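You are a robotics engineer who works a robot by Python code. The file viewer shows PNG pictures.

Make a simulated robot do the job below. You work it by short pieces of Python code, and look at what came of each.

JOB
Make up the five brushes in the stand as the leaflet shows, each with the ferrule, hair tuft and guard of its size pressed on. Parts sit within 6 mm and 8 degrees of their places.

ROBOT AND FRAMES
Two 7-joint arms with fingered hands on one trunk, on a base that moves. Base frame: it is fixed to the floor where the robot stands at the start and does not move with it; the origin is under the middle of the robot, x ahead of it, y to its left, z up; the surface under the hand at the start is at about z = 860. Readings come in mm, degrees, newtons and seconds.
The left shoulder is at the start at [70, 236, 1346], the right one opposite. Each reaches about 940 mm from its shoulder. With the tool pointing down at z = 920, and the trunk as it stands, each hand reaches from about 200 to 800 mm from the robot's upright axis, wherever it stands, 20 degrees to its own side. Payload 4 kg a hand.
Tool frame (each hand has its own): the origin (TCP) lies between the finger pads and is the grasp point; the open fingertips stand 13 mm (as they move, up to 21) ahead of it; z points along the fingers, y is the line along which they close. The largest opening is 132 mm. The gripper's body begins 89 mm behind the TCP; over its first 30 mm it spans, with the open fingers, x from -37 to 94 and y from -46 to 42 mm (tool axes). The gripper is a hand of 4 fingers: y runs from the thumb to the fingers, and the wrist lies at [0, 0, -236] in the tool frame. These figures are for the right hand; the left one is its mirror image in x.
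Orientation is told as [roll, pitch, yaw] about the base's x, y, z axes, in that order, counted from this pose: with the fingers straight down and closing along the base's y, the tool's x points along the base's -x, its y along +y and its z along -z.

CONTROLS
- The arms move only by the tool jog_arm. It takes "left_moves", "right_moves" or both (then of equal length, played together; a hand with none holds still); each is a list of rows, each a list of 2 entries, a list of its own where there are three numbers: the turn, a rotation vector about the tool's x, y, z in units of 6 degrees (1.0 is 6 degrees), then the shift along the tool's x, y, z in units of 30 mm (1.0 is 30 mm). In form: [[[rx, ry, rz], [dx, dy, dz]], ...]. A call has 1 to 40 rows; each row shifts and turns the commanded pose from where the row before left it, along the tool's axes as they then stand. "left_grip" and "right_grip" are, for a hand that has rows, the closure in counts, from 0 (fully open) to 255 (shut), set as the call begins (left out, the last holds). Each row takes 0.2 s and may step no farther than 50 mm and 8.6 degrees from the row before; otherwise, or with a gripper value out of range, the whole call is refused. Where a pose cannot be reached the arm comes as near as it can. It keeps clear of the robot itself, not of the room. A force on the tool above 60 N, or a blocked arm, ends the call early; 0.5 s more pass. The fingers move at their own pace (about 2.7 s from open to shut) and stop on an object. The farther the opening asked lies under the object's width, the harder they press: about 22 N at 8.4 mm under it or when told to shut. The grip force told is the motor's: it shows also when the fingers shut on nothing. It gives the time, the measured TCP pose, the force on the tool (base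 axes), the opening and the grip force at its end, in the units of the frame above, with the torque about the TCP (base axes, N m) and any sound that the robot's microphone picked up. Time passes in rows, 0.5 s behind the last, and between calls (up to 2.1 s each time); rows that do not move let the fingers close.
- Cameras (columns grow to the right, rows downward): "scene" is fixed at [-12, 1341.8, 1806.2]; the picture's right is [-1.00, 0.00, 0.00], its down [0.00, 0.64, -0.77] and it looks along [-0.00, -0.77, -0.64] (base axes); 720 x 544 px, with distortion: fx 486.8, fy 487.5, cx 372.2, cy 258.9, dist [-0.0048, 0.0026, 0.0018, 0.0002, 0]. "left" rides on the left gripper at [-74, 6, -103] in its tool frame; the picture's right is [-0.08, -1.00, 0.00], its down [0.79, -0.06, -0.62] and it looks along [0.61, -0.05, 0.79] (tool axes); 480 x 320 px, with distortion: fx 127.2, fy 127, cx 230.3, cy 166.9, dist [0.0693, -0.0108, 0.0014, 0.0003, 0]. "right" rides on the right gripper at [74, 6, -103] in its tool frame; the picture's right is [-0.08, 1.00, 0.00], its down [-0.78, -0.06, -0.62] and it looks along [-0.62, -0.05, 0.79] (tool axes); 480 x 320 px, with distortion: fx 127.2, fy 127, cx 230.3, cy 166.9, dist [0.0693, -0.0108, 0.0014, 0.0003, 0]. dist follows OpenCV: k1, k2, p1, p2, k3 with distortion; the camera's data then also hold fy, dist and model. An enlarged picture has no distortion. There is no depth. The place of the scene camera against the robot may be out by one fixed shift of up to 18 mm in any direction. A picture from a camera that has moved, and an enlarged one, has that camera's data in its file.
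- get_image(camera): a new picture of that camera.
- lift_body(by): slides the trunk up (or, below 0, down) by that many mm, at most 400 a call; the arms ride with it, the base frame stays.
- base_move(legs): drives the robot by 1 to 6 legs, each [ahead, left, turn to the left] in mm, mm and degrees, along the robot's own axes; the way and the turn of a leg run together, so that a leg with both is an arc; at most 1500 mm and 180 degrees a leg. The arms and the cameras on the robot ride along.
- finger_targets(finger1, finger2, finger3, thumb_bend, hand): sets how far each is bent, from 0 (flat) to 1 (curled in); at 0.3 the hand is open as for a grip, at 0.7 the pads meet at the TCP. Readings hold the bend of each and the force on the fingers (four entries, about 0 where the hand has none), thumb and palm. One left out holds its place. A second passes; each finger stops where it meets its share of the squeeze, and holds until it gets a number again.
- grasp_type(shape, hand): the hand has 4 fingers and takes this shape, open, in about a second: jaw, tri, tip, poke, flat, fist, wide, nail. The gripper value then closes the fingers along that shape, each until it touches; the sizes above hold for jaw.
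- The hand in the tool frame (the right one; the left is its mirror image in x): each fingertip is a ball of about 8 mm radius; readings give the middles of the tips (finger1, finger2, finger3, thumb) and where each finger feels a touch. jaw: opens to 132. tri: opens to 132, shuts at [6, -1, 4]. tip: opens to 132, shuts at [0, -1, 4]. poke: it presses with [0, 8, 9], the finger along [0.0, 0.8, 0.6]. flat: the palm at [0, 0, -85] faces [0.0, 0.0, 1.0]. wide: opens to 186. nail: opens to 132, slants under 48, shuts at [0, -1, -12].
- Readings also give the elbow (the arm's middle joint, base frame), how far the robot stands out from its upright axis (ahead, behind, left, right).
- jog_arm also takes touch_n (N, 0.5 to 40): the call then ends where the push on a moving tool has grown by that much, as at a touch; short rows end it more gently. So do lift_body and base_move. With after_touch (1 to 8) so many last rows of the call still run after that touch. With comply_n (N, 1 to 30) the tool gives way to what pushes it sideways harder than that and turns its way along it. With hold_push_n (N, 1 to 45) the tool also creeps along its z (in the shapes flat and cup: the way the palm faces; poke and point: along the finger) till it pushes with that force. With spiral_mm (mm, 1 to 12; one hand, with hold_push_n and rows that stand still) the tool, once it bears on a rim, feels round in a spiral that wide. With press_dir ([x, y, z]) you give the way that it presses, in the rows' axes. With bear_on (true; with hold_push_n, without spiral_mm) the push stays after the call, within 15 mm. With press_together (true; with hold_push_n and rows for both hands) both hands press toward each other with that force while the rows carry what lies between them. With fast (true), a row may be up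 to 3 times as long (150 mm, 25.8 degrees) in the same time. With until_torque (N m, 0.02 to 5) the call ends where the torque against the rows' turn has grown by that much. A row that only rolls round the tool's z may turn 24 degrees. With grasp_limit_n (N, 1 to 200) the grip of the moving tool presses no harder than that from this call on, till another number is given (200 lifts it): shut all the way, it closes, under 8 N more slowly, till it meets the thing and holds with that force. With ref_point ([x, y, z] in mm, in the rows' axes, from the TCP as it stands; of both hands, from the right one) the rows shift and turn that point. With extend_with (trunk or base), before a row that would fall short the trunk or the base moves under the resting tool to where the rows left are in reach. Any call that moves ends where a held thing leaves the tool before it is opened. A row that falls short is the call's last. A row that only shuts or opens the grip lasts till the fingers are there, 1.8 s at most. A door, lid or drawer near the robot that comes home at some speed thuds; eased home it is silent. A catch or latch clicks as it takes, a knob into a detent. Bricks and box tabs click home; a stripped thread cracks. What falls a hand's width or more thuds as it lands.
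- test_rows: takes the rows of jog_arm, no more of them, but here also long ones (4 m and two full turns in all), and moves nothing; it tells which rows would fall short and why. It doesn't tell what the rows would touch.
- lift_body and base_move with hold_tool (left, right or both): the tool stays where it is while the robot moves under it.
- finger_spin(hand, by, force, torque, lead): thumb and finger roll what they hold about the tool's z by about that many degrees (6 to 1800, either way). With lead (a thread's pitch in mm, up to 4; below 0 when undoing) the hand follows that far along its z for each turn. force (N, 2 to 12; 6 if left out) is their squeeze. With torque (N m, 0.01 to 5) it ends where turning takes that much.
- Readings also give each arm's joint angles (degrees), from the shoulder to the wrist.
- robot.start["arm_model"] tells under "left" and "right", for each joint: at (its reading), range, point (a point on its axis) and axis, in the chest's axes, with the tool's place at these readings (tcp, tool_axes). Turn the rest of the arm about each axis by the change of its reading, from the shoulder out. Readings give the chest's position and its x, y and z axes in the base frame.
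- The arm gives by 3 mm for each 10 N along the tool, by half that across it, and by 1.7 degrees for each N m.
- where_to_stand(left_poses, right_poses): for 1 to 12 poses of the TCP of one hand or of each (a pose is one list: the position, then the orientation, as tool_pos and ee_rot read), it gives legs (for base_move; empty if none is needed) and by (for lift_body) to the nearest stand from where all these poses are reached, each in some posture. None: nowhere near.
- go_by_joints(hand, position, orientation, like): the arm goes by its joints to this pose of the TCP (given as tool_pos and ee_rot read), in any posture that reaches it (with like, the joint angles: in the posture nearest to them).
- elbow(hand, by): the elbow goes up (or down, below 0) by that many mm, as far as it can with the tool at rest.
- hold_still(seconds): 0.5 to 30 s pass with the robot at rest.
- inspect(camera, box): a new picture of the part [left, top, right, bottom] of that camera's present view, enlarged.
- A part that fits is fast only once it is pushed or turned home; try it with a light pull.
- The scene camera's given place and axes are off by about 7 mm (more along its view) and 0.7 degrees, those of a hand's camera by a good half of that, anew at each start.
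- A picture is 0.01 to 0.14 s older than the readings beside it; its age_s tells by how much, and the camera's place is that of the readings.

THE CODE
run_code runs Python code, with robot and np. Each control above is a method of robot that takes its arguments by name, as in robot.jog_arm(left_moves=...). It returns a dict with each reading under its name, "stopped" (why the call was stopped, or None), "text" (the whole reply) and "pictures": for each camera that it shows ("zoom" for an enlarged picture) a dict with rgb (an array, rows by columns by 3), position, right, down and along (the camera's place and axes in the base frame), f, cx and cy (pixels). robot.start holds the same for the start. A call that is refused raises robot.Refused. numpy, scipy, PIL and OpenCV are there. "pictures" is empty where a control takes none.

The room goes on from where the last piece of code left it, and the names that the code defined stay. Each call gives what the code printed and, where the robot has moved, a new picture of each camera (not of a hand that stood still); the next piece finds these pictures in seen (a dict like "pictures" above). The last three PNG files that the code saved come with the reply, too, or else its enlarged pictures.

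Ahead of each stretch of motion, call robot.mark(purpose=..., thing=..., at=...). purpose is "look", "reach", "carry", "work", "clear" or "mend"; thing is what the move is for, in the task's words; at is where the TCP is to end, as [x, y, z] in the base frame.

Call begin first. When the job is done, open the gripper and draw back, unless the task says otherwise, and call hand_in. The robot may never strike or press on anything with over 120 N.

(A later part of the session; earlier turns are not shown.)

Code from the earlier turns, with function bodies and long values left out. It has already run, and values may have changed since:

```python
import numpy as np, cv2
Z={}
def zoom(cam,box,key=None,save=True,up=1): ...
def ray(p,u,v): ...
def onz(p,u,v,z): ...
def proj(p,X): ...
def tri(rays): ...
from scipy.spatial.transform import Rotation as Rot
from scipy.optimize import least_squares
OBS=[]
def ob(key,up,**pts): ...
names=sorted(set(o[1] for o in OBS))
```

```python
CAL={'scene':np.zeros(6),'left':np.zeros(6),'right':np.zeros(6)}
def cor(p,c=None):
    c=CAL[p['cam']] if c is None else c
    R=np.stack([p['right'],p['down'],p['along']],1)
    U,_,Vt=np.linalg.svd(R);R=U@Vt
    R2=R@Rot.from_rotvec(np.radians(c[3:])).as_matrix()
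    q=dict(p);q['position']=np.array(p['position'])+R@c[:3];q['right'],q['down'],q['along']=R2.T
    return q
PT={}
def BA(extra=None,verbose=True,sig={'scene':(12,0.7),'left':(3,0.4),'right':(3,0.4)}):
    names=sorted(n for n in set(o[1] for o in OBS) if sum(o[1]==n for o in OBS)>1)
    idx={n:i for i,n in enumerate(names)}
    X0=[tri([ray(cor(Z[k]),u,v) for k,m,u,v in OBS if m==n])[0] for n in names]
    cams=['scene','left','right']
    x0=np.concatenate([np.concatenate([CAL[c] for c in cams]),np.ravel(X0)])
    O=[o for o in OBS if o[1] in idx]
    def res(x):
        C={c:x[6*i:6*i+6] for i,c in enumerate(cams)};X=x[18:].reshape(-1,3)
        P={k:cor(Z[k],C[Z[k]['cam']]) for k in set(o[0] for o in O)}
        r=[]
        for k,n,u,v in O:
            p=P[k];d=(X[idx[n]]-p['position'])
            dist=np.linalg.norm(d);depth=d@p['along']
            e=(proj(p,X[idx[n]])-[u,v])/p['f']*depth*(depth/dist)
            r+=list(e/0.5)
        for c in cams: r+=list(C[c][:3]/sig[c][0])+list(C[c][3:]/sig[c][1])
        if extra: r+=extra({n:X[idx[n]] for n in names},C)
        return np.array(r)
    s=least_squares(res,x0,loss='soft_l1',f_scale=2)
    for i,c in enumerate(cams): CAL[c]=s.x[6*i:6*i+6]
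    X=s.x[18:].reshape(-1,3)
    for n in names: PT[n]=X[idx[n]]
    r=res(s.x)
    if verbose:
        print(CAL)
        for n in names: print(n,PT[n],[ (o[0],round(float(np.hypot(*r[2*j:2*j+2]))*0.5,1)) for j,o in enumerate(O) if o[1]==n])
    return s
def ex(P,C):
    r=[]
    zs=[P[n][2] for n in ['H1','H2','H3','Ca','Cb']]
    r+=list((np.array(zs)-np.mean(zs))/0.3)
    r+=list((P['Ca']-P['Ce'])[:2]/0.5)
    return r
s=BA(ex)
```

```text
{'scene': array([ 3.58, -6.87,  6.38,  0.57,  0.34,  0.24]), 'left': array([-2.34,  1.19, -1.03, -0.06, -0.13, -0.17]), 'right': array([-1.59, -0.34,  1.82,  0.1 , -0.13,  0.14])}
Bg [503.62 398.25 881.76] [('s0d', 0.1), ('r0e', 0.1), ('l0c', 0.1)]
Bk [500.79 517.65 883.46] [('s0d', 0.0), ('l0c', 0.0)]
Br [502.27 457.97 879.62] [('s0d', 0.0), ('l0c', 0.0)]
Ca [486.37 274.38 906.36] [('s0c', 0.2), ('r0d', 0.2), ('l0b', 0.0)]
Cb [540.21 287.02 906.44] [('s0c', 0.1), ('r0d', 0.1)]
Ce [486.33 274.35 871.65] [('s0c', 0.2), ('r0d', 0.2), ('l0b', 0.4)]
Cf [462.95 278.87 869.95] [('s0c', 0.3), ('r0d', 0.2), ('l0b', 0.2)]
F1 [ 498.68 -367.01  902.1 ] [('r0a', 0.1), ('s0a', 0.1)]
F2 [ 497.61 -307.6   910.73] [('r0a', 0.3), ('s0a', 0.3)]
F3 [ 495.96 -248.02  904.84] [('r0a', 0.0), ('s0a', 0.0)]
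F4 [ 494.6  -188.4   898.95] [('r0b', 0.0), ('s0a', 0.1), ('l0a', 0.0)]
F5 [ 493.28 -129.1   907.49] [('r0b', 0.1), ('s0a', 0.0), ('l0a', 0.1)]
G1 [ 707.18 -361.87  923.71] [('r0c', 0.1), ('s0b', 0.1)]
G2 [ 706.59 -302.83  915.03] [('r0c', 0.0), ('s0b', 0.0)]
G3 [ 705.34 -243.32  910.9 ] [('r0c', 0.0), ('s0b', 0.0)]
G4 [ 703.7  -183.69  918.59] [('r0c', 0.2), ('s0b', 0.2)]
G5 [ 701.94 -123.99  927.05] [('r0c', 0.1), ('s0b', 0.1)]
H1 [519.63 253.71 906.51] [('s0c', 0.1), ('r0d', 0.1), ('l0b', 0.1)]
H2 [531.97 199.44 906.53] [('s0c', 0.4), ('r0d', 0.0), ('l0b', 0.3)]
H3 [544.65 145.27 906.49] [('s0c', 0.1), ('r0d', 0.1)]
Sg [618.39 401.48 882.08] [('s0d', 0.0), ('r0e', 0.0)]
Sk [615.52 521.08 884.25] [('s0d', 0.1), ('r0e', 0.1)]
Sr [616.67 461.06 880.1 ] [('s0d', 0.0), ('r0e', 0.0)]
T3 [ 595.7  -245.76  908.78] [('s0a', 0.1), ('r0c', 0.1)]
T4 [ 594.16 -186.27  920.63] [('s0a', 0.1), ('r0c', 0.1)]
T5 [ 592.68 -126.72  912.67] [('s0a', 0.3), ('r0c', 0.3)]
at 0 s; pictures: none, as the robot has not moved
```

```python
zoom('scene',[150,20,350,190],'s0e',up=1)
zoom('scene',[0,130,300,430],'s0f',up=2)
zoom('right',[160,125,200,165],'r0f',up=2)
S=cor(Z['s0d'])
def sp(key,up,u,v,z): return onz(cor(Z[key]),(u+.5)/up-.5,(v+.5)/up-.5,z)
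print('H4',sp('s0c',2,674,300,906.5),'H5',sp('s0c',2,686,171,906.5))
for n,a,b in [('H1',(608,735),(658,731)),('H2',(618,583),(677,577)),('H3',(628,440),(694,434)),('H4',(638,303),(711,296)),('H5',(647,175),(726,167))]:
    print(n,np.linalg.norm(sp('s0c',2,*a,906.5)-sp('s0c',2,*b,906.5)))
print('blue',sp('s0d',2,937,698,883),sp('s0d',2,404,713,883),'yellow',sp('s0d',2,853,930,881),sp('s0d',2,298,945,881))
for z in (860,862,864):
    print(z,'cradle feet green',sp('s0d',2,746,207,z),sp('s0d',2,778,206,z),sp('s0d',2,1076,199,z),sp('s0d',2,1106,198,z))
print('plate bottom',sp('s0c',2,902,953,864),sp('s0c',2,437,1024,864))
```

```text
H4 [557.39  90.47 906.5 ] H5 [570.    36.09 906.5 ]
H1 10.749912941874646
H2 12.992300355630647
H3 14.983183532733246
H4 17.02003073942008
H5 18.897037684288428
blue [499.17 577.42 883.  ] [614.26 580.65 883.  ] yellow [497.16 637.53 881.  ] [612.44 640.43 881.  ]
860 cradle feet green [610.75 404.81 860.  ] [602.98 404.52 860.  ] [530.16 402.69 860.  ] [522.85 402.4  860.  ]
862 cradle feet green [609.43 406.76 862.  ] [601.67 406.48 862.  ] [529.01 404.65 862.  ] [521.72 404.36 862.  ]
864 cradle feet green [608.11 408.72 864.  ] [600.36 408.44 864.  ] [527.86 406.61 864.  ] [520.58 406.33 864.  ]
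plate bottom [462.84 279.51 864.  ] [558.99 302.09 864.  ]
at 0 s; pictures: s0e.png, s0f.png, r0f.png
```

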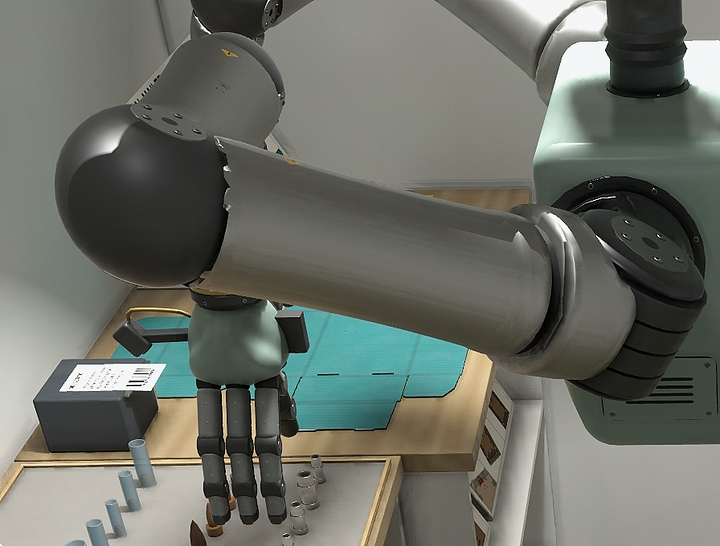

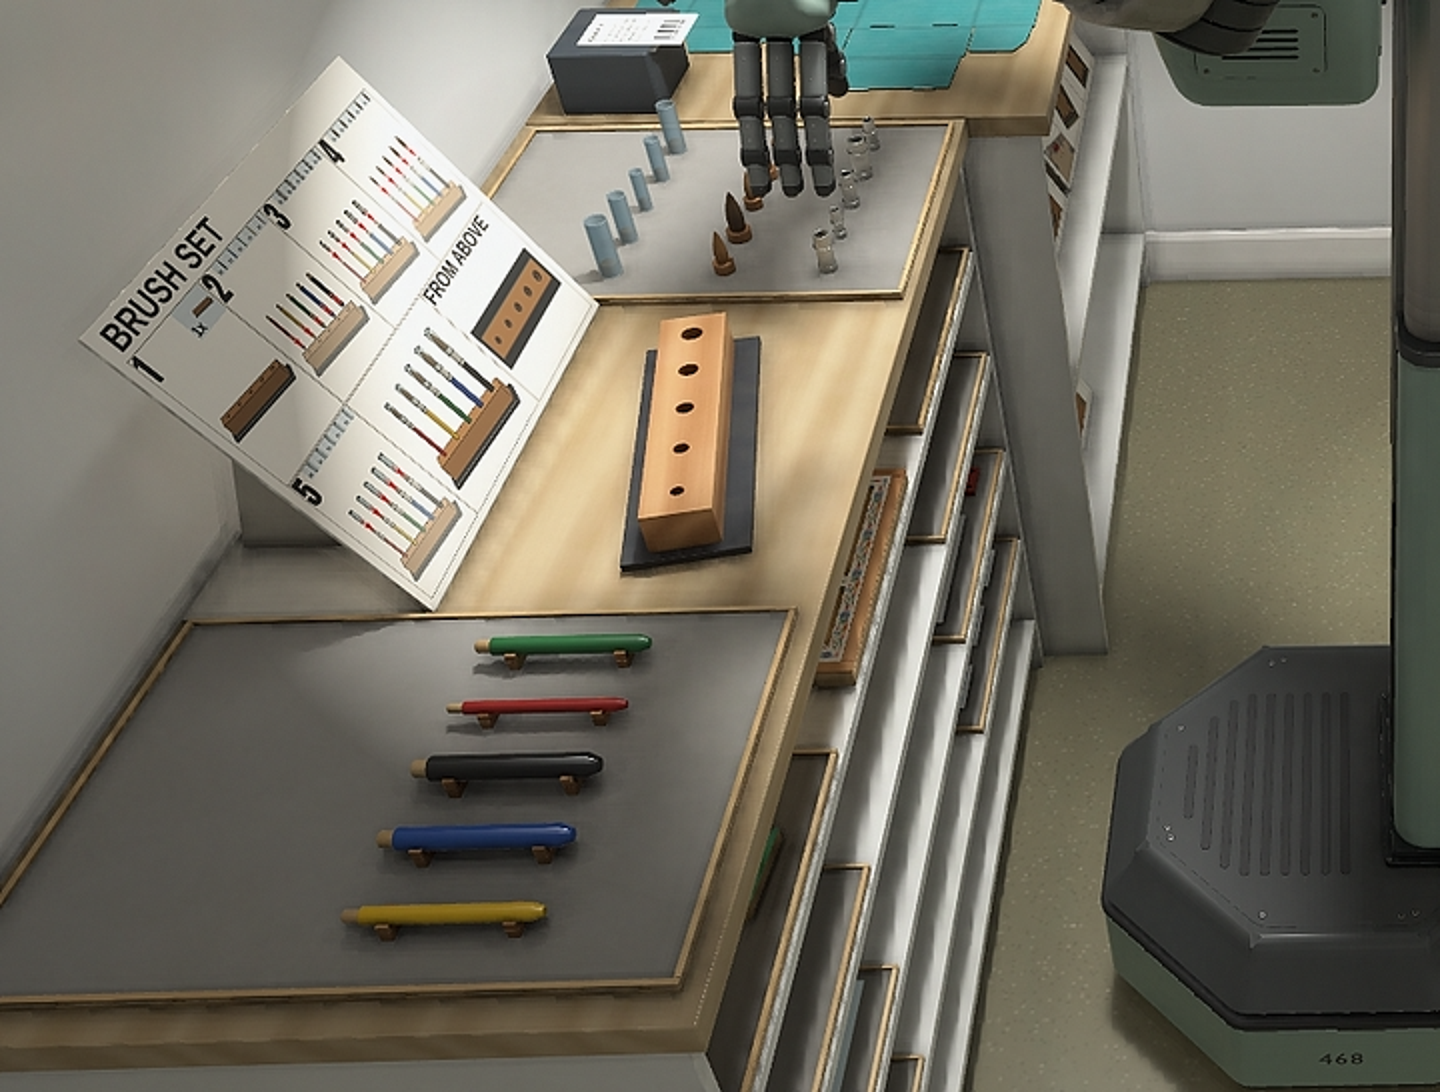

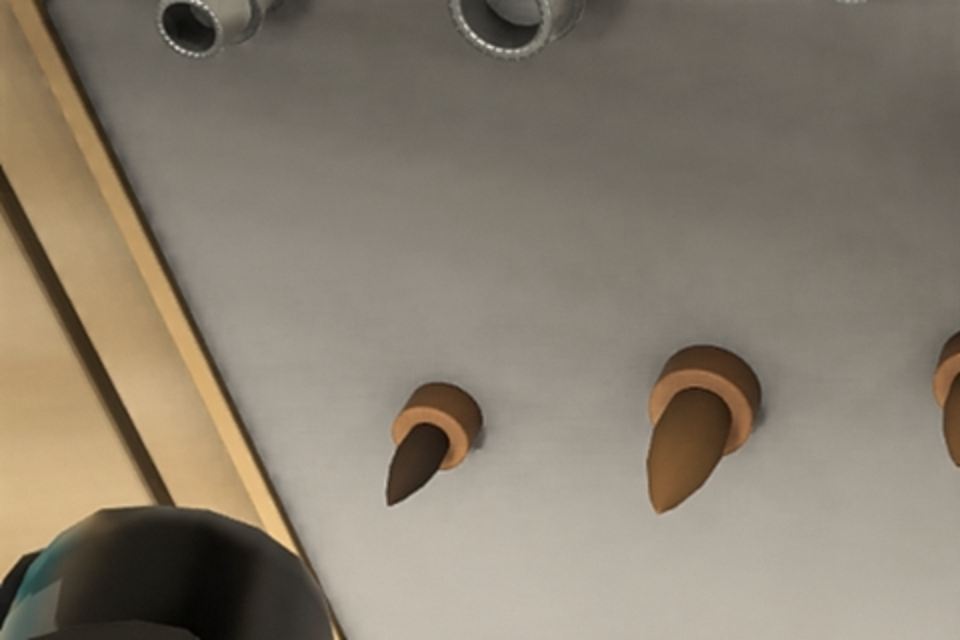

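```python
Z['R0']=dict(robot.start['pictures']['right'],cam='right')
def cray(key,up,u,v): return ray(cor(Z[key]),(u+.5)/up-.5,(v+.5)/up-.5)
print('leaf bottom',sp('s0f',2,432,610,862),sp('s0f',2,600,305,862))
print('leaf top',tri([cray('s0f',2,78,342),cray('R0',1,447,264)]),tri([cray('s0f',2,338,57),cray('R0',1,276,267)]))
print('table edge',sp('s0f',2,695,1028,860),sp('s0f',2,965,140,860))
print('tray',sp('s0f',2,797,608,868),sp('s0f',2,682,985,868))
# handle diameters
for n,(u,v0,v1),X in [('g',(900,101,157),(560,400,882)),('r',(850,293,335),(560,460,880)),('k',(760,457,534),(560,519,884)),('b',(670,670,743),(557,579,883)),('y',(570,909,968),(555,639,881))]:
    o,d0=cray('s0d',2,u,v0);o,d1=cray('s0d',2,u,v1)
    print(n,np.linalg.norm(np.cross(d0,d1))*np.linalg.norm(o-np.array(X)))
print('spigot end',sp('s0d',2,645,135,882),sp('s0d',2,559,321,880))
AM=robot.start['arm_model']
def fk(side,q,chest=None,full=False):
    m=AM[side];T=np.eye(4);pts=[]
    for i in range(7):
        a=np.array(m['axis'][i],float);a/=np.linalg.norm(a);p=np.array(m['point'][i],float)
        pts.append(T[:3,:3]@p+T[:3,3])
        R=Rot.from_rotvec(a*np.radians(q[i]-m['at'][i])).as_matrix()
        A=np.eye(4);A[:3,:3]=R;A[:3,3]=p-R@p;T=T@A
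    R0=np.array(m['tool_axes'],float).T
    U,_,Vt=np.linalg.svd(R0);R0=U@Vt
    cp,ca=chest if chest else CH
    P=cp+ca@(T[:3,:3]@np.array(m['tcp'])+T[:3,3]);R=ca@T[:3,:3]@R0
    if full: return P,R,[cp+ca@p for p in pts]
    return P,R
CH=(np.array(robot.start['chest position']),np.array(robot.start['chest axes']).T)
RD=np.diag([-1.,1,-1])
def rpy2R(rpy): return Rot.from_euler('xyz',rpy,degrees=True).as_matrix()@RD
def R2rpy(R): return Rot.from_matrix(R@RD.T).as_euler('xyz',degrees=True)
for s_ in ('left','right'):
    P,R=fk(s_,robot.start[s_+'_joint angles']);print(P,R2rpy(R))
def ik(side,P,R,q0,chest=None,w=0.02):
    rg=np.array(AM[side]['range'],float);mid=rg.mean(1);half=(rg[:,1]-rg[:,0])/2
    def f(q):
        p,r=fk(side,q,chest)
        return np.concatenate([(p-P),np.degrees(Rot.from_matrix(r@R.T).as_rotvec())*3,w*20*((q-mid)/half)**3])
    s=least_squares(f,np.clip(q0,rg[:,0]+.1,rg[:,1]-.1),bounds=(rg[:,0],rg[:,1]))
    return s.x,np.linalg.norm(s.fun[:6])
qL=np.array(robot.start['left_joint angles']);qR=np.array(robot.start['right_joint angles'])
for P,rpy in [((566,460,885),(0,0,1.5)),((561,639,885),(0,0,1.5)),((520,254,940),(0,-90,0)),((520,254,940),(0,-90,-20)),((520,254,940),(0,-90,13)),((570,36,940),(0,-90,0)),((570,36,940),(0,-90,-20)),((570,36,940),(0,-90,13))]:
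    q,e=ik('left',np.array(P),rpy2R(rpy),qL);print(P,rpy,q,round(e,2),fk('left',q,full=True)[2][3])
for P,rpy in [((520,254,1080),(0,0,0)),((520,254,1010),(0,0,0)),((520,254,1010),(0,0,45)),((520,254,1010),(0,0,90)),((707,-362,900),(0,0,0)),((707,-362,900),(0,0,90)),((702,-124,900),(0,0,90))]:
    q,e=ik('right',np.array(P),rpy2R(rpy),qR);print(P,rpy,q,round(e,2),fk('right',q,full=True)[2][3])
```

```text
leaf bottom [693.06 341.09 862.  ] [700.1  -76.84 862.  ]
leaf top (array([ 838.58,  352.87, 1123.89]), [np.float64(1.5893805396204839), np.float64(1.5893805396209202)]) (array([ 850.03,  -68.3 , 1128.63]), [np.float64(5.790355385282412), np.float64(5.790355385282461)])
table edge [387.63 708.67 860.  ] [ 407.36 -399.29  860.  ]
tray [410.4  347.33 868.  ] [400.87 683.49 868.  ]
g 13.637487181351895
r 9.865476961619244
k 17.33147821906542
b 15.716001017432722
y 12.116849862894925
spigot end [629.84 401.64 882.  ] [628.05 461.52 880.  ]
[ 381.43  143.9  1168.31] [ 0.06 -0.11  0.06]
[ 451.15 -167.86 1159.08] [-0.   -0.15  0.02]
(566, 460, 885) (0, 0, 1.5) [  89.96   50.01 -121.35   69.16  -60.29   10.65 -156.51] 0.0 [ 313.69  485.28 1329.14]
(561, 639, 885) (0, 0, 1.5) [  85.9    44.1  -145.04   33.63  -46.06   42.52 -169.57] 0.0 [ 329.4   465.21 1301.28]
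(520, 254, 940) (0, -90, 0) [  77.67   25.44 -147.    109.55  -61.53 -115.    -63.5 ] 22.66 [ 377.97  370.21 1251.38]
(520, 254, 940) (0, -90, -20) [  78.96   25.43 -147.    110.9   -84.   -115.    -46.23] 58.96 [ 380.04  370.14 1258.35]
(520, 254, 940) (0, -90, 13) [  77.21   24.65 -147.    109.23  -35.42 -115.    -86.16] 11.76 [ 378.99  365.72 1248.5 ]
(570, 36, 940) (0, -90, 0) [  70.67    2.47 -134.14   90.8   -51.07 -109.98  -84.47] 0.0 [ 391.19  228.86 1209.83]
(570, 36, 940) (0, -90, -20) [  73.43   -1.96 -147.     88.77  -84.   -113.89  -41.87] 1.52 [ 394.72  207.46 1221.58]
(570, 36, 940) (0, -90, 13) [  63.44    3.64 -122.71   85.41  -41.97 -114.3  -100.72] 0.0 [ 374.01  232.1  1174.67]
(520, 254, 1080) (0, 0, 0) [ 101.98  -23.   -100.54   54.    -73.84   16.36   79.94] 34.16 [ 372.16  -70.6  1403.84]
(520, 254, 1010) (0, 0, 0) [ 89.76 -23.   -95.9   50.13 -75.27   2.6   73.83] 34.91 [ 377.51  -70.27 1341.07]
(520, 254, 1010) (0, 0, 45) [ 89.76 -23.   -95.9   50.12 -75.28   2.6   28.83] 34.89 [ 377.51  -70.27 1341.08]
(520, 254, 1010) (0, 0, 90) [ 89.76 -23.   -95.91  50.12 -75.27   2.61 -16.18] 34.9 [ 377.51  -70.27 1341.09]
(707, -362, 900) (0, 0, 0) [  82.34   11.45 -147.     18.53  -52.17   49.25   29.3 ] 1.62 [ 407.23 -286.93 1273.68]
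(707, -362, 900) (0, 0, 90) [  82.33   11.46 -147.     18.52  -52.15   49.25  -60.69] 1.68 [ 407.22 -286.96 1273.66]
(702, -124, 900) (0, 0, 90) [  85.96   -6.67 -146.62   27.64  -51.23   44.54  -37.13] 0.01 [ 410.28 -177.21 1295.34]
at 0 s; pictures: none, as the robot has not moved
```

```python
def chest_for(x,y,h,dz):
    Rz=Rot.from_euler('z',h,degrees=True).as_matrix()
    return (np.array([x,y,0])+Rz@np.array([4.4,0.8,1345.3+dz]),Rz@CH[1])
def margin(side,q):
    rg=np.array(AM[side]['range'],float)
    return np.min(np.minimum(q-rg[:,0],rg[:,1]-q))
import time
t0=time.time()
Lp=[((566,400,885),(0,0,1.5)),((561,639,885),(0,0,1.5)),((561,639,960),(0,0,1.5)),((520,254,935),(0,-90,10)),((520,254,1000),(0,-90,10)),((570,36,935),(0,-90,0))]
for b in [(0,0,0,-150),(0,0,0,-250),(0,80,0,-150),(0,80,0,-250),(0,80,0,-330),(-60,80,0,-200),(40,100,0,-200)]:
    ch=chest_for(*b);print(b)
    for P,rpy in Lp:
        q,e=ik('left',np.array(P),rpy2R(rpy),qL,ch);print('   ',P,q.round(),round(e,1),round(margin('left',q)),fk('left',q,ch,full=True)[2][3].round())
print(time.time()-t0)
```

```text
(0, 0, 0, -150)
    (566, 400, 885) [ 114.   49. -129.   86.  -70.   17. -144.] 0.0 14 [ 303.  483. 1278.]
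    (561, 639, 885) [ 114.   53. -147.   55.  -63.   30. -172.] 15.2 0 [ 286.  502. 1263.]
    (561, 639, 960) [ 125.   54. -147.   59.  -72.   27. -172.] 25.7 0 [ 265.  506. 1299.]
    (520, 254, 935) [  98.   35. -147.  133.  -38. -115.  -95.] 7.0 0 [ 364.  424. 1211.]
    (520, 254, 1000) [  89.   52. -121.  141.  -58. -115. -100.] 0.0 0 [ 306.  492. 1175.]
    (570, 36, 935) [  81.   16. -119.  115.  -47. -112. -107.] 0.0 3 [ 405.  308. 1127.]
(0, 0, 0, -250)
    (566, 400, 885) [ 130.   45. -138.   86.  -74.   28. -145.] 0.0 9 [ 286.  466. 1245.]
    (561, 639, 885) [ 128.   54. -147.   60.  -74.   26. -172.] 29.3 0 [ 259.  506. 1210.]
    (561, 639, 960) [ 137.   53. -147.   61.  -81.   25. -172.] 40.8 0 [ 243.  502. 1241.]
    (520, 254, 935) [  52.   56.  -69.  144.  -84. -113. -105.] 1.7 0 [248. 508. 968.]
    (520, 254, 1000) [  46.   51.  -53.  144.  -84. -112. -117.] 27.8 0 [254. 491. 945.]
    (570, 36, 935) [  81.   25. -101.  126.  -46. -109. -125.] 0.0 6 [ 393.  355. 1039.]
(0, 80, 0, -150)
    (566, 400, 885) [ 113.   43. -127.   92.  -68.   16. -132.] 0.0 16 [ 328.  533. 1286.]
    (561, 639, 885) [ 114.   53. -137.   64.  -70.   25. -169.] 0.0 3 [ 284.  583. 1265.]
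    (561, 639, 960) [ 125.   50. -146.   64.  -75.   31. -171.] 0.0 1 [ 279.  571. 1310.]
    (520, 254, 935) [  98.   23. -147.  132.  -12. -115. -115.] 12.1 0 [ 398.  434. 1217.]
    (520, 254, 1000) [ 108.   25. -147.  139.   -4. -115. -125.] 6.5 0 [ 385.  447. 1269.]
    (570, 36, 935) [  77.    6. -114.  106.  -43. -111. -115.] 0.0 4 [ 407.  325. 1106.]
(0, 80, 0, -250)
    (566, 400, 885) [ 129.   39. -134.   92.  -71.   28. -132.] 0.0 13 [ 305.  518. 1255.]
    (561, 639, 885) [ 128.   49. -147.   63.  -77.   33. -172.] 0.4 0 [ 278.  566. 1223.]
    (561, 639, 960) [ 136.   47. -147.   64.  -83.   33. -172.] 12.5 0 [ 261.  560. 1255.]
    (520, 254, 935) [ 112.   27. -146.  142.   -1. -115. -131.] 2.5 0 [ 375.  457. 1190.]
    (520, 254, 1000) [ 147.  -23. -143.  144.  -84.  -34.   -3.] 37.6 0 [ 262.  163. 1343.]
    (570, 36, 935) [ 129.  -23. -132.  118.  -84.  -47.  -30.] 43.0 0 [ 325.  159. 1275.]
(0, 80, 0, -330)
    (566, 400, 885) [ 139.   34. -140.   89.  -73.   39. -135.] 0.0 7 [ 285.  493. 1226.]
    (561, 639, 885) [ 136.   47. -147.   64.  -84.   33. -172.] 13.4 0 [ 260.  560. 1178.]
    (561, 639, 960) [ 146.   48. -147.   67.  -84.   31. -172.] 34.9 0 [ 230.  564. 1202.]
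    (520, 254, 935) [ 149.  -23. -142.  144.  -84.  -33.   -4.] 34.6 0 [ 253.  163. 1270.]
    (520, 254, 1000) [ 157.  -23. -139.  144.  -84.  -28.   -6.] 25.4 0 [ 212.  162. 1294.]
    (570, 36, 935) [ 141.  -23. -127.  120.  -84.  -40.  -30.] 25.7 0 [ 279.  158. 1245.]
(-60, 80, 0, -200)
    (566, 400, 885) [ 117.   32. -133.   76.  -68.   29. -138.] 0.0 14 [ 293.  481. 1266.]
    (561, 639, 885) [ 113.   39. -147.   46.  -69.   41. -172.] 4.1 0 [ 279.  522. 1229.]
    (561, 639, 960) [ 122.   40. -147.   50.  -75.   38. -172.] 15.0 0 [ 258.  527. 1272.]
    (520, 254, 935) [  83.   38. -113.  127.  -51. -111. -109.] 0.0 4 [ 299.  506. 1100.]
    (520, 254, 1000) [  81.   44.  -98.  134.  -50. -107. -123.] 0.0 8 [ 278.  535. 1100.]
    (570, 36, 935) [  84.    8. -110.  103.  -46. -101. -114.] 0.0 14 [ 355.  333. 1100.]
(40, 100, 0, -200)
    (566, 400, 885) [ 123.   45. -129.  103.  -71.   19. -124.] 0.0 13 [ 342.  564. 1274.]
    (561, 639, 885) [ 126.   60. -138.   79.  -78.   20. -165.] 0.0 6 [ 277.  628. 1240.]
    (561, 639, 960) [ 138.   55. -147.   77.  -82.   28. -167.] 0.0 0 [ 273.  610. 1287.]
    (520, 254, 935) [ 107.   24. -147.  144.   -3. -115. -126.] 26.7 0 [ 429.  459. 1214.]
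    (520, 254, 1000) [ 144.  -23. -135.  144.  -84.  -25.   -4.] 63.6 0 [ 311.  180. 1384.]
    (570, 36, 935) [  90.    1. -125.  116.   -0. -115. -145.] 0.3 0 [ 458.  314. 1128.]
5.807899475097656
at 0 s; pictures: none, as the robot has not moved
```

```python
Rp=[((520,254,1000),(0,0,45)),((520,254,1130),(0,0,45)),((570,36,1130),(0,0,45)),((707,-362,905),(0,0,45)),((707,-362,990),(0,0,45)),((702,-124,1000),(0,0,45)),((498,-367,890),(0,0,45))]
for b in [(0,80,0,-100),(40,80,0,-100),(60,80,0,-100),(60,120,0,-100),(40,40,10,-100),(40,0,15,-100),(20,0,20,-100),(0,-40,25,-100),(40,40,10,-200)]:
    ch=chest_for(*b);print(b)
    for P,rpy in Rp:
        q,e=ik('right',np.array(P),rpy2R(rpy),qR,ch);print('   ',P,q.round(),round(e,1),round(margin('right',q)),fk('right',q,ch,full=True)[2][3].round())
```

```text
(0, 80, 0, -100)
    (520, 254, 1000) [ 108.  -23. -108.   53.  -80.   29.   31.] 0.1 0 [ 365.    8. 1334.]
    (520, 254, 1130) [ 136.  -23. -127.   64.  -50.   61.   51.] 5.4 0 [ 298.    4. 1456.]
    (570, 36, 1130) [ 134.    4. -128.   81.  -65.   48.   28.] 0.0 19 [ 333. -156. 1474.]
    (707, -362, 905) [  93.   19. -147.   21.  -63.   51.  -30.] 6.3 0 [ 405. -250. 1236.]
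    (707, -362, 990) [ 102.   19. -147.   24.  -72.   52.  -36.] 9.3 0 [ 402. -253. 1289.]
    (702, -124, 1000) [ 110.    7. -139.   46.  -68.   46.   -5.] 0.0 8 [ 405. -175. 1342.]
    (498, -367, 890) [ 106.   65. -120.   95.  -74.    6.  -16.] 0.0 10 [ 240. -457. 1279.]
(40, 80, 0, -100)
    (520, 254, 1000) [ 118.  -20. -116.   72.  -63.   36.   50.] 0.0 3 [ 394.   -7. 1384.]
    (520, 254, 1130) [ 137.  -22. -120.   69.  -58.   57.   50.] 0.0 1 [ 335.   -2. 1464.]
    (570, 36, 1130) [ 136.    9. -123.   91.  -64.   45.   34.] 0.0 20 [ 362. -182. 1485.]
    (707, -362, 905) [  98.   30. -131.   40.  -71.   32.  -32.] 0.0 13 [ 423. -307. 1270.]
    (707, -362, 990) [ 109.   28. -140.   43.  -73.   41.  -31.] 0.0 7 [ 416. -301. 1326.]
    (702, -124, 1000) [ 114.   16. -131.   65.  -68.   35.    2.] 0.0 16 [ 429. -227. 1366.]
    (498, -367, 890) [ 106.   71. -119.  103.  -76.    2.  -14.] 0.0 8 [ 245. -475. 1270.]
(60, 80, 0, -100)
    (520, 254, 1000) [ 119.  -19. -114.   76.  -63.   34.   53.] 0.0 4 [ 414.  -13. 1390.]
    (520, 254, 1130) [ 138.  -20. -116.   73.  -59.   55.   53.] 0.0 3 [ 355.  -11. 1470.]
    (570, 36, 1130) [ 137.   11. -122.   96.  -64.   44.   37.] 0.0 20 [ 377. -193. 1489.]
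    (707, -362, 905) [ 100.   36. -127.   51.  -71.   26.  -29.] 0.0 13 [ 424. -339. 1281.]
    (707, -362, 990) [ 112.   34. -136.   53.  -74.   34.  -28.] 0.0 10 [ 416. -331. 1338.]
    (702, -124, 1000) [ 116.   19. -130.   72.  -68.   32.    6.] 0.0 16 [ 441. -246. 1374.]
    (498, -367, 890) [ 106.   75. -117.  107.  -78.    0.  -13.] 0.0 6 [ 248. -483. 1264.]
(60, 120, 0, -100)
    (520, 254, 1000) [ 120.  -12. -114.   85.  -62.   31.   54.] 0.0 11 [ 425.  -12. 1400.]
    (520, 254, 1130) [ 137.  -12. -114.   82.  -60.   50.   52.] 0.0 11 [ 366.  -12. 1481.]
    (570, 36, 1130) [ 138.   16. -123.  100.  -65.   43.   34.] 0.0 19 [ 370. -185. 1489.]
    (707, -362, 905) [  99.   35. -129.   42.  -71.   30.  -36.] 0.0 13 [ 427. -295. 1272.]
    (707, -362, 990) [ 110.   33. -139.   45.  -75.   38.  -36.] 0.0 8 [ 421. -289. 1327.]
    (702, -124, 1000) [ 116.   23. -131.   72.  -69.   32.    1.] 0.0 15 [ 434. -230. 1372.]
    (498, -367, 890) [ 104.   78. -114.  102.  -79.    1.  -21.] 0.0 5 [ 233. -448. 1258.]
(40, 40, 10, -100)
    (520, 254, 1000) [ 118.  -14. -118.   75.  -63.   35.   55.] 0.0 9 [ 425.  -18. 1387.]
    (520, 254, 1130) [ 135.  -16. -121.   71.  -60.   55.   54.] 0.0 7 [ 367.  -18. 1466.]
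    (570, 36, 1130) [ 138.   16. -125.   98.  -66.   43.   41.] 0.0 18 [ 400. -209. 1487.]
    (707, -362, 905) [ 104.   50. -124.   62.  -73.   19.  -23.] 0.0 11 [ 428. -385. 1285.]
    (707, -362, 990) [ 117.   48. -135.   64.  -77.   26.  -23.] 0.0 7 [ 420. -378. 1341.]
    (702, -124, 1000) [ 118.   29. -130.   78.  -70.   29.   10.] 0.0 14 [ 459. -275. 1375.]
    (498, -367, 890) [ 85.  87. -92. 113. -83.  -3.  -9.] 0.0 1 [ 258. -510. 1240.]
(40, 0, 15, -100)
    (520, 254, 1000) [ 117.  -14. -119.   71.  -63.   36.   57.] 0.0 9 [ 429.  -22. 1382.]
    (520, 254, 1130) [ 134.  -17. -125.   67.  -60.   57.   57.] 0.0 6 [ 372.  -24. 1460.]
    (570, 36, 1130) [ 138.   17. -125.   98.  -66.   43.   46.] 0.0 18 [ 420. -222. 1487.]
    (707, -362, 905) [ 106.   58. -123.   71.  -74.   14.  -17.] 0.0 10 [ 437. -427. 1286.]
    (707, -362, 990) [ 122.   55. -134.   73.  -78.   22.  -17.] 0.0 6 [ 428. -422. 1340.]
    (702, -124, 1000) [ 119.   33. -130.   82.  -70.   27.   15.] 0.0 14 [ 478. -300. 1377.]
    (498, -367, 890) [-14. 114. -15. 123. -53.   5.   4.] 0.0 21 [ 311. -502. 1369.]
(20, 0, 20, -100)
    (520, 254, 1000) [ 117.   -8. -121.   73.  -64.   35.   57.] 0.0 15 [ 434.  -21. 1385.]
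    (520, 254, 1130) [ 133.  -11. -126.   70.  -62.   55.   55.] 0.0 12 [ 378.  -23. 1462.]
    (570, 36, 1130) [ 139.   23. -128.   99.  -68.   42.   44.] 0.0 16 [ 420. -221. 1483.]
    (707, -362, 905) [ 106.   64. -123.   69.  -76.   13.  -20.] 0.0 8 [ 434. -418. 1279.]
    (707, -362, 990) [ 123.   61. -135.   70.  -81.   20.  -20.] 0.0 3 [ 426. -413. 1331.]
    (702, -124, 1000) [ 120.   39. -132.   81.  -72.   26.   13.] 0.0 12 [ 476. -297. 1371.]
    (498, -367, 890) [ -2. 114. -29. 121. -52.   6.   2.] 0.0 23 [ 306. -489. 1374.]
(0, -40, 25, -100)
    (520, 254, 1000) [ 115.   -9. -125.   65.  -65.   38.   55.] 0.0 14 [ 416.  -20. 1373.]
    (520, 254, 1130) [ 131.  -13. -134.   61.  -61.   59.   54.] 0.0 10 [ 361.  -20. 1448.]
    (570, 36, 1130) [ 138.   22. -130.   95.  -69.   42.   44.] 0.0 15 [ 422. -223. 1479.]
    (707, -362, 905) [ 107.   67. -122.   70.  -77.   12.  -17.] 0.0 7 [ 438. -435. 1276.]
    (707, -362, 990) [ 125.   64. -135.   71.  -83.   18.  -18.] 0.0 1 [ 430. -432. 1326.]
    (702, -124, 1000) [ 120.   40. -132.   79.  -73.   26.   14.] 0.0 11 [ 480. -303. 1367.]
    (498, -367, 890) [  2. 115. -33. 123. -51.   5.   7.] 0.0 21 [ 320. -506. 1375.]
(40, 40, 10, -200)
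    (520, 254, 1000) [ 131.  -15. -120.   73.  -61.   50.   55.] 0.0 8 [ 383.  -20. 1350.]
    (520, 254, 1130) [ 148.  -20. -132.   65.  -48.   75.   58.] 0.0 3 [ 308.   -8. 1405.]
    (570, 36, 1130) [ 150.   10. -131.   88.  -68.   59.   33.] 0.0 16 [ 345. -181. 1435.]
    (707, -362, 905) [ 120.   47. -137.   64.  -77.   28.  -23.] 0.0 7 [ 418. -375. 1250.]
    (707, -362, 990) [ 129.   40. -147.   60.  -81.   39.  -28.] 0.0 0 [ 413. -348. 1301.]
    (702, -124, 1000) [ 130.   24. -138.   75.  -72.   42.    7.] 0.0 9 [ 432. -251. 1338.]
    (498, -367, 890) [ 144.   74. -147.  112.  -84.   12.   -4.] 35.2 0 [ 291. -489. 1220.]
at 0 s; pictures: none, as the robot has not moved
```

```python
# fast FK
def mkfk(side):
    m=AM[side];A=np.array(m['axis'],float);A/=np.linalg.norm(A,axis=1)[:,None];Pn=np.array(m['point'],float);at=np.array(m['at'])
    K=[np.array([[0,-a[2],a[1]],[a[2],0,-a[0]],[-a[1],a[0],0]]) for a in A];K2=[k@k for k in K]
    R0=np.array(m['tool_axes'],float).T;U,_,Vt=np.linalg.svd(R0);R0=U@Vt;tcp=np.array(m['tcp'],float)
    def f(q,ch):
        R=ch[1].copy();t=ch[0].copy();ax=[];pt=[]
        th=np.radians(q-at)
        for i in range(7):
            ax.append(R@A[i]);pt.append(R@Pn[i]+t)
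            Ri=np.eye(3)+np.sin(th[i])*K[i]+(1-np.cos(th[i]))*K2[i]
            t=t+R@(Pn[i]-Ri@Pn[i]);R=R@Ri
        P=R@tcp+t;ax=np.array(ax);pt=np.array(pt)
        J=np.vstack([np.cross(ax,P-pt).T*np.pi/180,ax.T])
        return P,R@R0,J,pt
    return f
FK={s:mkfk(s) for s in ('left','right')}
RG={s:np.array(AM[s]['range'],float) for s in FK}
def ik2(side,P,R,q0,ch,it=60):
    q=np.array(q0,float);rg=RG[side]
    for k in range(it):
        p,r,J,pt=FK[side](q,ch)
        e=np.concatenate([(P-p)/5,np.degrees(Rot.from_matrix(R@r.T).as_rotvec())]);J=J.copy();J[:3]/=5
        Jp=J.T@np.linalg.inv(J@J.T+1e-3*np.eye(6))
        lo=q-rg[:,0];hi=rg[:,1]-q;m=min(lo.min(),hi.min())
        a=np.exp(-(lo-m)/5);b=np.exp(-(hi-m)/5);g=(a-b)/(a.sum()+b.sum())
        dq=Jp@e+(np.eye(7)-Jp@J)@g*(8 if k<it-5 else 0)
        q+=dq*min(1,15/np.abs(dq).max())
    p,r,J,pt=FK[side](q,ch)
    err=np.linalg.norm(P-p)
    return q,(margin(side,q) if err<1 else -err),pt[3]
seedH=np.array([80,30,-110,120,-50,-105,-110.])
def evalL(b,show=False):
    ch=chest_for(*b);ms=[]
    for P,rpy in [((566,400,885),(0,0,1.5)),((561,639,885),(0,0,1.5)),((561,639,950),(0,0,1.5))]:
        q,m,el=ik2('left',np.array(P),rpy2R(rpy),[110,45,-130,70,-70,20,-150],ch,30);ms.append(m)
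        if show: print(P,q.round(),round(m),el.round())
    for P in [(520,254),(570,36)]:
        best=None
        for yaw in (-15,0,13):
            r=[ik2('left',np.array([*P,z]),rpy2R((0,-90,yaw)),seedH,ch,30) for z in (935,990)]
            m=min(x[1] for x in r)
            if show: print(P,yaw,r[0][0].round(),round(m),r[0][2].round())
            if best is None or m>best: best=m
        ms.append(best)
    return ms
res=[]
t0=time.time()
for x in (-120,-60,0):
  for y in (0,100,200):
    for h in (0,15,30):
      for dz in (-120,-220):
        ms=evalL((x,y,h,dz));res.append((min(ms),(x,y,h,dz),np.round(ms)))
res.sort(key=lambda r:-r[0])
for r in res[:15]:print(r)
print(time.time()-t0)
```

```text
(np.float64(7.250189214813787), (-60, 200, 0, -120), array([20., 16., 12.,  7.,  7.]))
(np.float64(5.7704645881307215), (-60, 200, 0, -220), array([17., 10.,  6., 12., 15.]))
(np.float64(4.618822176284443), (0, 100, 15, -120), array([21.,  7.,  5.,  5.,  5.]))
(np.float64(4.377713210218872), (-120, 200, 0, -120), array([18.,  8.,  4., 15.,  5.]))
(np.float64(2.1842480681104632), (0, 200, 0, -220), array([18.,  9.,  5.,  2., 18.]))
(np.float64(1.2550046778847275), (-60, 100, 0, -120), array([18.,  4.,  1.,  4., 15.]))
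(np.float64(-0.023065228870777332), (0, 200, 0, -120), array([21., 15., 11., -0.,  9.]))
(np.float64(-0.5629490161307587), (0, 200, 15, -220), array([21., 14., 10., 13., -1.]))
(np.float64(-1.869931381959816), (0, 100, 0, -220), array([14.,  4.,  0., -2., 17.]))
(np.float64(-2.79033900497555), (0, 100, 15, -220), array([18.,  4., -3.,  9., 13.]))
(np.float64(-4.537259320269499), (0, 100, 0, -120), array([18.,  7.,  5., -5., 13.]))
(np.float64(-7.248007795666041), (-60, 200, 15, -220), array([16.,  4., -7., 18., -2.]))
(np.float64(-8.14182849639218), (-60, 100, 0, -220), array([14., -1., -8.,  8., 18.]))
(np.float64(-8.172870147149467), (0, 0, 0, -120), array([16., -4., -8., -6.,  7.]))
(np.float64(-8.771164394953797), (0, 200, 15, -120), array([22., 18., 15.,  9., -9.]))
13.248822450637817
at 0 s; pictures: none, as the robot has not moved
```

```python
res=[]
for x in (-110,-80,-50):
  for y in (140,180,220):
    for h in (0,7):
      for dz in (-150,-190,-230):
        ms=evalL((x,y,h,dz));res.append((round(min(ms),1),(x,y,h,dz),np.round(ms)))
res.sort(key=lambda r:-r[0])
for r in res[:10]:print(r)
evalL(res[0][1],True)
print(robot.where_to_stand(left_poses=[[566,400,885,0,0,1.5],[561,639,885,0,0,1.5],[561,639,950,0,0,1.5],[520,254,935,0,-90,0],[520,254,990,0,-90,0],[570,36,935,0,-90,0]])['text'])
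```

```text
(np.float64(8.4), (-50, 220, 0, -190), array([19., 12.,  8., 12., 11.]))
(np.float64(8.3), (-80, 180, 0, -150), array([18., 11.,  8.,  9., 12.]))
(np.float64(8.2), (-80, 220, 0, -190), array([18., 12.,  8., 12., 10.]))
(np.float64(7.3), (-50, 180, 0, -190), array([18., 12.,  7., 10., 14.]))
(np.float64(7.1), (-50, 220, 0, -150), array([20., 15., 11.,  9.,  7.]))
(np.float64(7.0), (-50, 180, 7, -190), array([19., 11.,  7., 10.,  7.]))
(np.float64(6.5), (-50, 180, 0, -150), array([19., 14., 10.,  6., 13.]))
(np.float64(6.2), (-80, 220, 0, -150), array([19., 15., 11.,  9.,  6.]))
(np.float64(6.2), (-50, 220, 7, -230), array([18., 12.,  7., 16.,  6.]))
(np.float64(5.9), (-50, 220, 0, -230), array([18., 10.,  6., 11., 15.]))
(566, 400, 885) [ 115.   20. -128.   80.  -65.   28. -120.] 19 [ 331.  554. 1280.]
(561, 639, 885) [ 116.   41. -133.   71.  -72.   26. -152.] 12 [ 278.  668. 1257.]
(561, 639, 950) [ 124.   38. -138.   70.  -76.   33. -154.] 8 [ 270.  656. 1294.]
(520, 254) -15 [  99.   13. -131.  123.  -61. -103.  -81.] 12 [ 363.  511. 1187.]
(520, 254) 0 [  86.   18. -118.  121.  -37. -110. -117.] 5 [ 357.  540. 1118.]
(520, 254) 13 [  76.   16. -108.  114.  -29. -119. -132.] -5 [ 350.  523. 1063.]
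(570, 36) -15 [  95.  -12. -124.   91.  -34.  -86. -110.] 11 [ 354.  357. 1168.]
(570, 36) 0 [  81.  -13. -110.   81.  -35.  -98. -126.] 10 [ 345.  348. 1091.]
(570, 36) 13 [  74.  -20. -104.   68.  -30. -106. -135.] 3 [ 322.  312. 1059.]
legs: [[75.0, 75.0, 0.0]]
by: 0.0
at 0 s; pictures: scene
```

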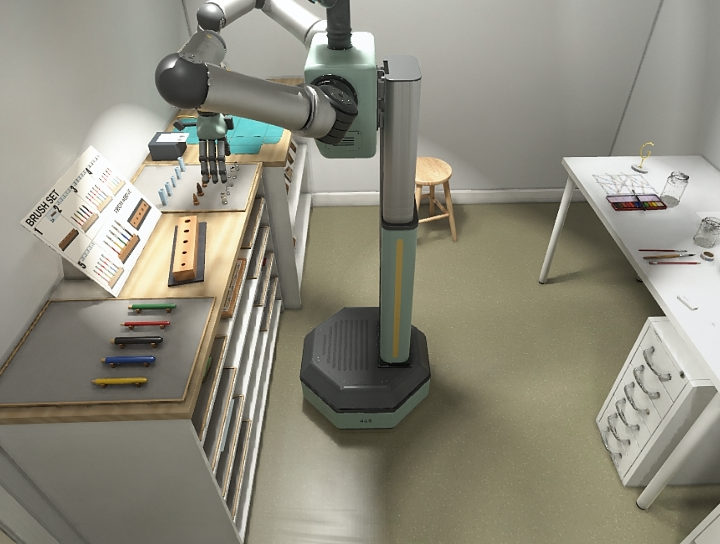

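```python
rng=np.random.default_rng(0)
def allsol(side,P,R,ch,n=25):
    out=[]
    for i in range(n):
        q0=RG[side][:,0]+(RG[side][:,1]-RG[side][:,0])*rng.uniform(.15,.85,7)
        q,m,el=ik2(side,np.array(P,float),R,q0,ch,70)
        if m>-1 and all(np.abs(q-o[0]).max()>25 for o in out): out.append((q,m,el))
    return sorted(out,key=lambda o:-o[1])
for b in [(0,0,0,0),(50,90,0,0),(50,90,0,-80),(40,60,10,-60)]:
    ch=chest_for(*b);print(b)
    for P,rpy in [((566,400,885),(0,0,1.5)),((561,639,885),(0,0,1.5)),((520,254,935),(0,-90,0)),((570,36,935),(0,-90,0)),((570,36,935),(0,-90,-20))]:
        for q,m,el in allsol('left',P,rpy2R(rpy),ch,16)[:3]: print('  ',P,rpy,q.round(),round(m),el.round())
```

```text
(0, 0, 0, 0)
   (566, 400, 885) (0, 0, 1.5) [  91.   47. -123.   76.  -59.    8. -147.] 24 [ 327.  472. 1335.]
   (566, 400, 885) (0, 0, 1.5) [ 94.  -8. 128.  77.  54.  12. -70.] 15 [ 418.  210. 1352.]
   (561, 639, 885) (0, 0, 1.5) [ 44.  35.  27.  33. -47. -87.  94.] 28 [ 282.  449. 1169.]
   (561, 639, 885) (0, 0, 1.5) [ 48.  27.  24.  35.  45. -87.  12.] 28 [ 318.  403. 1165.]
   (561, 639, 885) (0, 0, 1.5) [ 40.  27.  28.  46.  10. -93.  44.] 22 [ 286.  408. 1132.]
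   (520, 254, 935) (0, -90, 0) [-20.  31. -31. 107.  39.   4. 111.] 37 [  -9.  400. 1048.]
   (520, 254, 935) (0, -90, 0) [167. 142. 137. 106.  50.   0. 116.] 3 [  26.  432. 1061.]
   (570, 36, 935) (0, -90, 0) [ -1.   6. -51.  90.  51.   2.  96.] 29 [ 81. 249. 997.]
   (570, 36, 935) (0, -90, -20) [  3.  24. -54.  96.  34.   0. 109.] 47 [ 104.  352. 1018.]
(50, 90, 0, 0)
   (566, 400, 885) (0, 0, 1.5) [  79.   50. -100.   92.  -72.   -8. -137.] 12 [ 362.  571. 1291.]
   (566, 400, 885) (0, 0, 1.5) [  13.    1.   12.   99.   -5. -112.   85.] 3 [ 228.  336. 1014.]
   (561, 639, 885) (0, 0, 1.5) [ 91.   9. 122.  71.  59.  11. -81.] 25 [ 459.  409. 1333.]
   (561, 639, 885) (0, 0, 1.5) [  97.   60. -133.   72.  -55.   14. -163.] 9 [ 317.  614. 1347.]
   (561, 639, 885) (0, 0, 1.5) [  22.   17.   26.   78.   16. -106.   45.] 9 [ 269.  444. 1053.]
   (520, 254, 935) (0, -90, 0) [-30.  13. -27. 111.  31.  11.  93.] 33 [ -24.  392. 1035.]
   (570, 36, 935) (0, -90, 0) [ -3.  -4. -59.  83.  60.   6.  92.] 19 [ 119.  276. 1000.]
   (570, 36, 935) (0, -90, 0) [  64.   -7. -130.   86.  -41. -113.  -99.] 2 [ 420.  263. 1179.]
   (570, 36, 935) (0, -90, -20) [ -3.  12. -56.  95.  36.   3.  97.] 35 [ 119.  370. 1000.]
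   (570, 36, 935) (0, -90, -20) [  71.  -10. -143.   90.  -68. -111.  -64.] 4 [ 433.  248. 1213.]
(50, 90, 0, -80)
   (566, 400, 885) (0, 0, 1.5) [ 106.   48. -125.  101.  -65.    6. -127.] 19 [ 368.  566. 1316.]
   (566, 400, 885) (0, 0, 1.5) [ -62.  142.   32.  104.  -47.   13. -120.] 4 [ 382.  528. 1377.]
   (566, 400, 885) (0, 0, 1.5) [115. -20. 141. 104.  44.  14. -77.] 3 [ 432.  227. 1385.]
   (561, 639, 885) (0, 0, 1.5) [103.   8. 122.  79.  58.  19. -88.] 25 [ 455.  402. 1325.]
   (561, 639, 885) (0, 0, 1.5) [  95.   66. -111.   75.  -75.    6. -170.] 2 [ 286.  633. 1269.]
   (520, 254, 935) (0, -90, 0) [-32.  14. -27. 126.  30.   1.  86.] 18 [-37. 395. 962.]
   (570, 36, 935) (0, -90, 0) [ -4.  -3. -60.  98.  60.  -1.  80.] 20 [114. 279. 920.]
   (570, 36, 935) (0, -90, 0) [  75.   -2. -129.  102.  -25. -116. -118.] -1 [ 449.  288. 1157.]
   (570, 36, 935) (0, -90, -20) [  2.  16. -62. 109.  43. -10.  93.] 35 [145. 394. 924.]
(40, 60, 10, -60)
   (566, 400, 885) (0, 0, 1.5) [ 100.   33. -124.   86.  -62.   10. -135.] 22 [ 339.  521. 1322.]
   (561, 639, 885) (0, 0, 1.5) [ 96.   6. 125.  57.  62.  23. -75.] 22 [ 396.  423. 1301.]
   (561, 639, 885) (0, 0, 1.5) [ 101.   41. -138.   59.  -57.   27. -166.] 6 [ 303.  561. 1314.]
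   (561, 639, 885) (0, 0, 1.5) [  37.   18.   10.   67.   24. -109.   40.] 6 [ 269.  453. 1042.]
   (520, 254, 935) (0, -90, 0) [ -9.  31. -52. 117.  47.  -5. 100.] 27 [ 12. 454. 975.]
   (570, 36, 935) (0, -90, 0) [  2.  -2. -67.  92.  57.  -4.  87.] 21 [101. 272. 940.]
   (570, 36, 935) (0, -90, 0) [  76.  -11. -132.   95.  -34. -108. -107.] 7 [ 400.  274. 1182.]
   (570, 36, 935) (0, -90, -20) [ 11.  16. -71. 101.  40. -10. 102.] 39 [132. 386. 953.]
at 0 s; pictures: none, as the robot has not moved
```

```python
sD=np.array([30,20,20,60,0,-95,60.]);sH=np.array([-10,20,-40,100,40,0,100.])
def evalD(b,show=False):
    ch=chest_for(*b);ms=[]
    for P,rpy,sd in [((567,400,885),(0,0,1.5),sD),((566,405,940),(0,-15,1.5),sD),((561,639,885),(0,0,1.5),sD),((520,254,935),(0,-90,0),sH),((570,36,935),(0,-90,-10),sH)]:
        q,m,el=ik2('left',np.array(P),rpy2R(rpy),sd,ch,30);ms.append(m)
        if show: print(P,q.round(),round(m),el.round())
    return ms
def evalR(b,show=False):
    ch=chest_for(*b);ms=[]
    for P in [(520,254,1000),(520,254,1125),(707,-362,905),(707,-362,980),(498,-367,885),(494,-129,885)]:
        q,m,el=ik2('right',np.array(P),rpy2R((0,0,90)),[115,20,-125,70,-65,35,-30],ch,30);ms.append(m)
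        if show: print(P,q.round(),round(m),el.round())
    return ms
res=[]
for x in (0,40):
  for y in (0,50,100,150):
    for h in (0,8,16):
      for dz in (-40,20,80):
        a=evalD((x,y,h,dz));b=evalR((x,y,h,dz));res.append((round(min(a+b),1),(x,y,h,dz),np.round(a),np.round(b)))
res.sort(key=lambda r:-r[0])
for r in res[:14]:print(r)
res.sort(key=lambda r:-min(r[2]))
for r in res[:6]:print(r)
```

```text
(np.float64(17.2), (40, 50, 16, 80), array([20., 19., 33., 42., 22.]), array([17., 18., 28., 22., 36., 28.]))
(np.float64(15.2), (0, 50, 16, 20), array([15., 17., 27., 44., 24.]), array([17., 17., 22., 17., 25., 24.]))
(np.float64(15.0), (40, 100, 8, 80), array([17., 22., 24., 38., 18.]), array([15., 16., 18., 21., 32., 28.]))
(np.float64(14.4), (0, 100, 16, 20), array([14., 17., 24., 39., 16.]), array([24., 24., 19., 16., 25., 24.]))
(np.float64(13.7), (40, 100, 16, 80), array([19., 20., 28., 38., 14.]), array([24., 25., 28., 22., 37., 29.]))
(np.float64(11.2), (40, 50, 16, 20), array([11., 15., 22., 44., 27.]), array([18., 18., 23., 16., 26., 23.]))
(np.float64(10.5), (40, 100, 16, 20), array([11., 14., 18., 41., 19.]), array([25., 26., 23., 16., 27., 23.]))
(np.float64(10.3), (40, 150, 16, 20), array([10., 14., 15., 36., 11.]), array([25., 25., 23., 16., 28., 24.]))
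(np.float64(9.7), (40, 0, 16, 20), array([12., 15., 29., 44., 33.]), array([10., 10., 23., 17., 25., 23.]))
(np.float64(8.0), (40, 100, 8, 20), array([ 8., 12., 14., 41., 23.]), array([16., 16., 22., 17., 24., 24.]))
(np.float64(7.8), (40, 150, 8, 20), array([ 8., 12., 12., 36., 15.]), array([23., 24., 13., 16., 25., 24.]))
(np.float64(7.7), (40, 50, 8, 20), array([ 9., 13., 18., 41., 30.]), array([ 8.,  8., 23., 18., 24., 24.]))
(np.float64(7.0), (0, 0, 16, -40), array([ 8., 10., 16., 37., 34.]), array([ 8.,  7., 18., 13., 15., 21.]))
(np.float64(6.6), (0, 50, 16, -40), array([ 7.,  9., 20., 38., 27.]), array([18., 17., 18., 12., 14., 20.]))
(np.float64(-3.8), (0, 50, 8, 80), array([21., 22., 28., 42., 24.]), array([ 4.,  6., -4., 15., 31., 27.]))
(np.float64(17.2), (40, 50, 16, 80), array([20., 19., 33., 42., 22.]), array([17., 18., 28., 22., 36., 28.]))
(np.float64(-5.3), (40, 0, 8, 80), array([19., 21., 31., 47., 33.]), array([-5., -2., 26., 22., 30., 27.]))
(np.float64(-27.5), (0, 0, 0, 80), array([19., 22., 21., 46., 34.]), array([-24., -20., -27.,  -3.,  29.,  27.]))
(np.float64(6.6), (40, 50, 8, 80), array([18., 21., 28., 43., 26.]), array([ 7.,  8., 26., 22., 31., 27.]))
(np.float64(-12.5), (0, 50, 0, 80), array([18., 22., 30., 42., 28.]), array([-13.,  -8., -11., -13.,  29.,  27.]))
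at 0 s; pictures: none, as the robot has not moved
```

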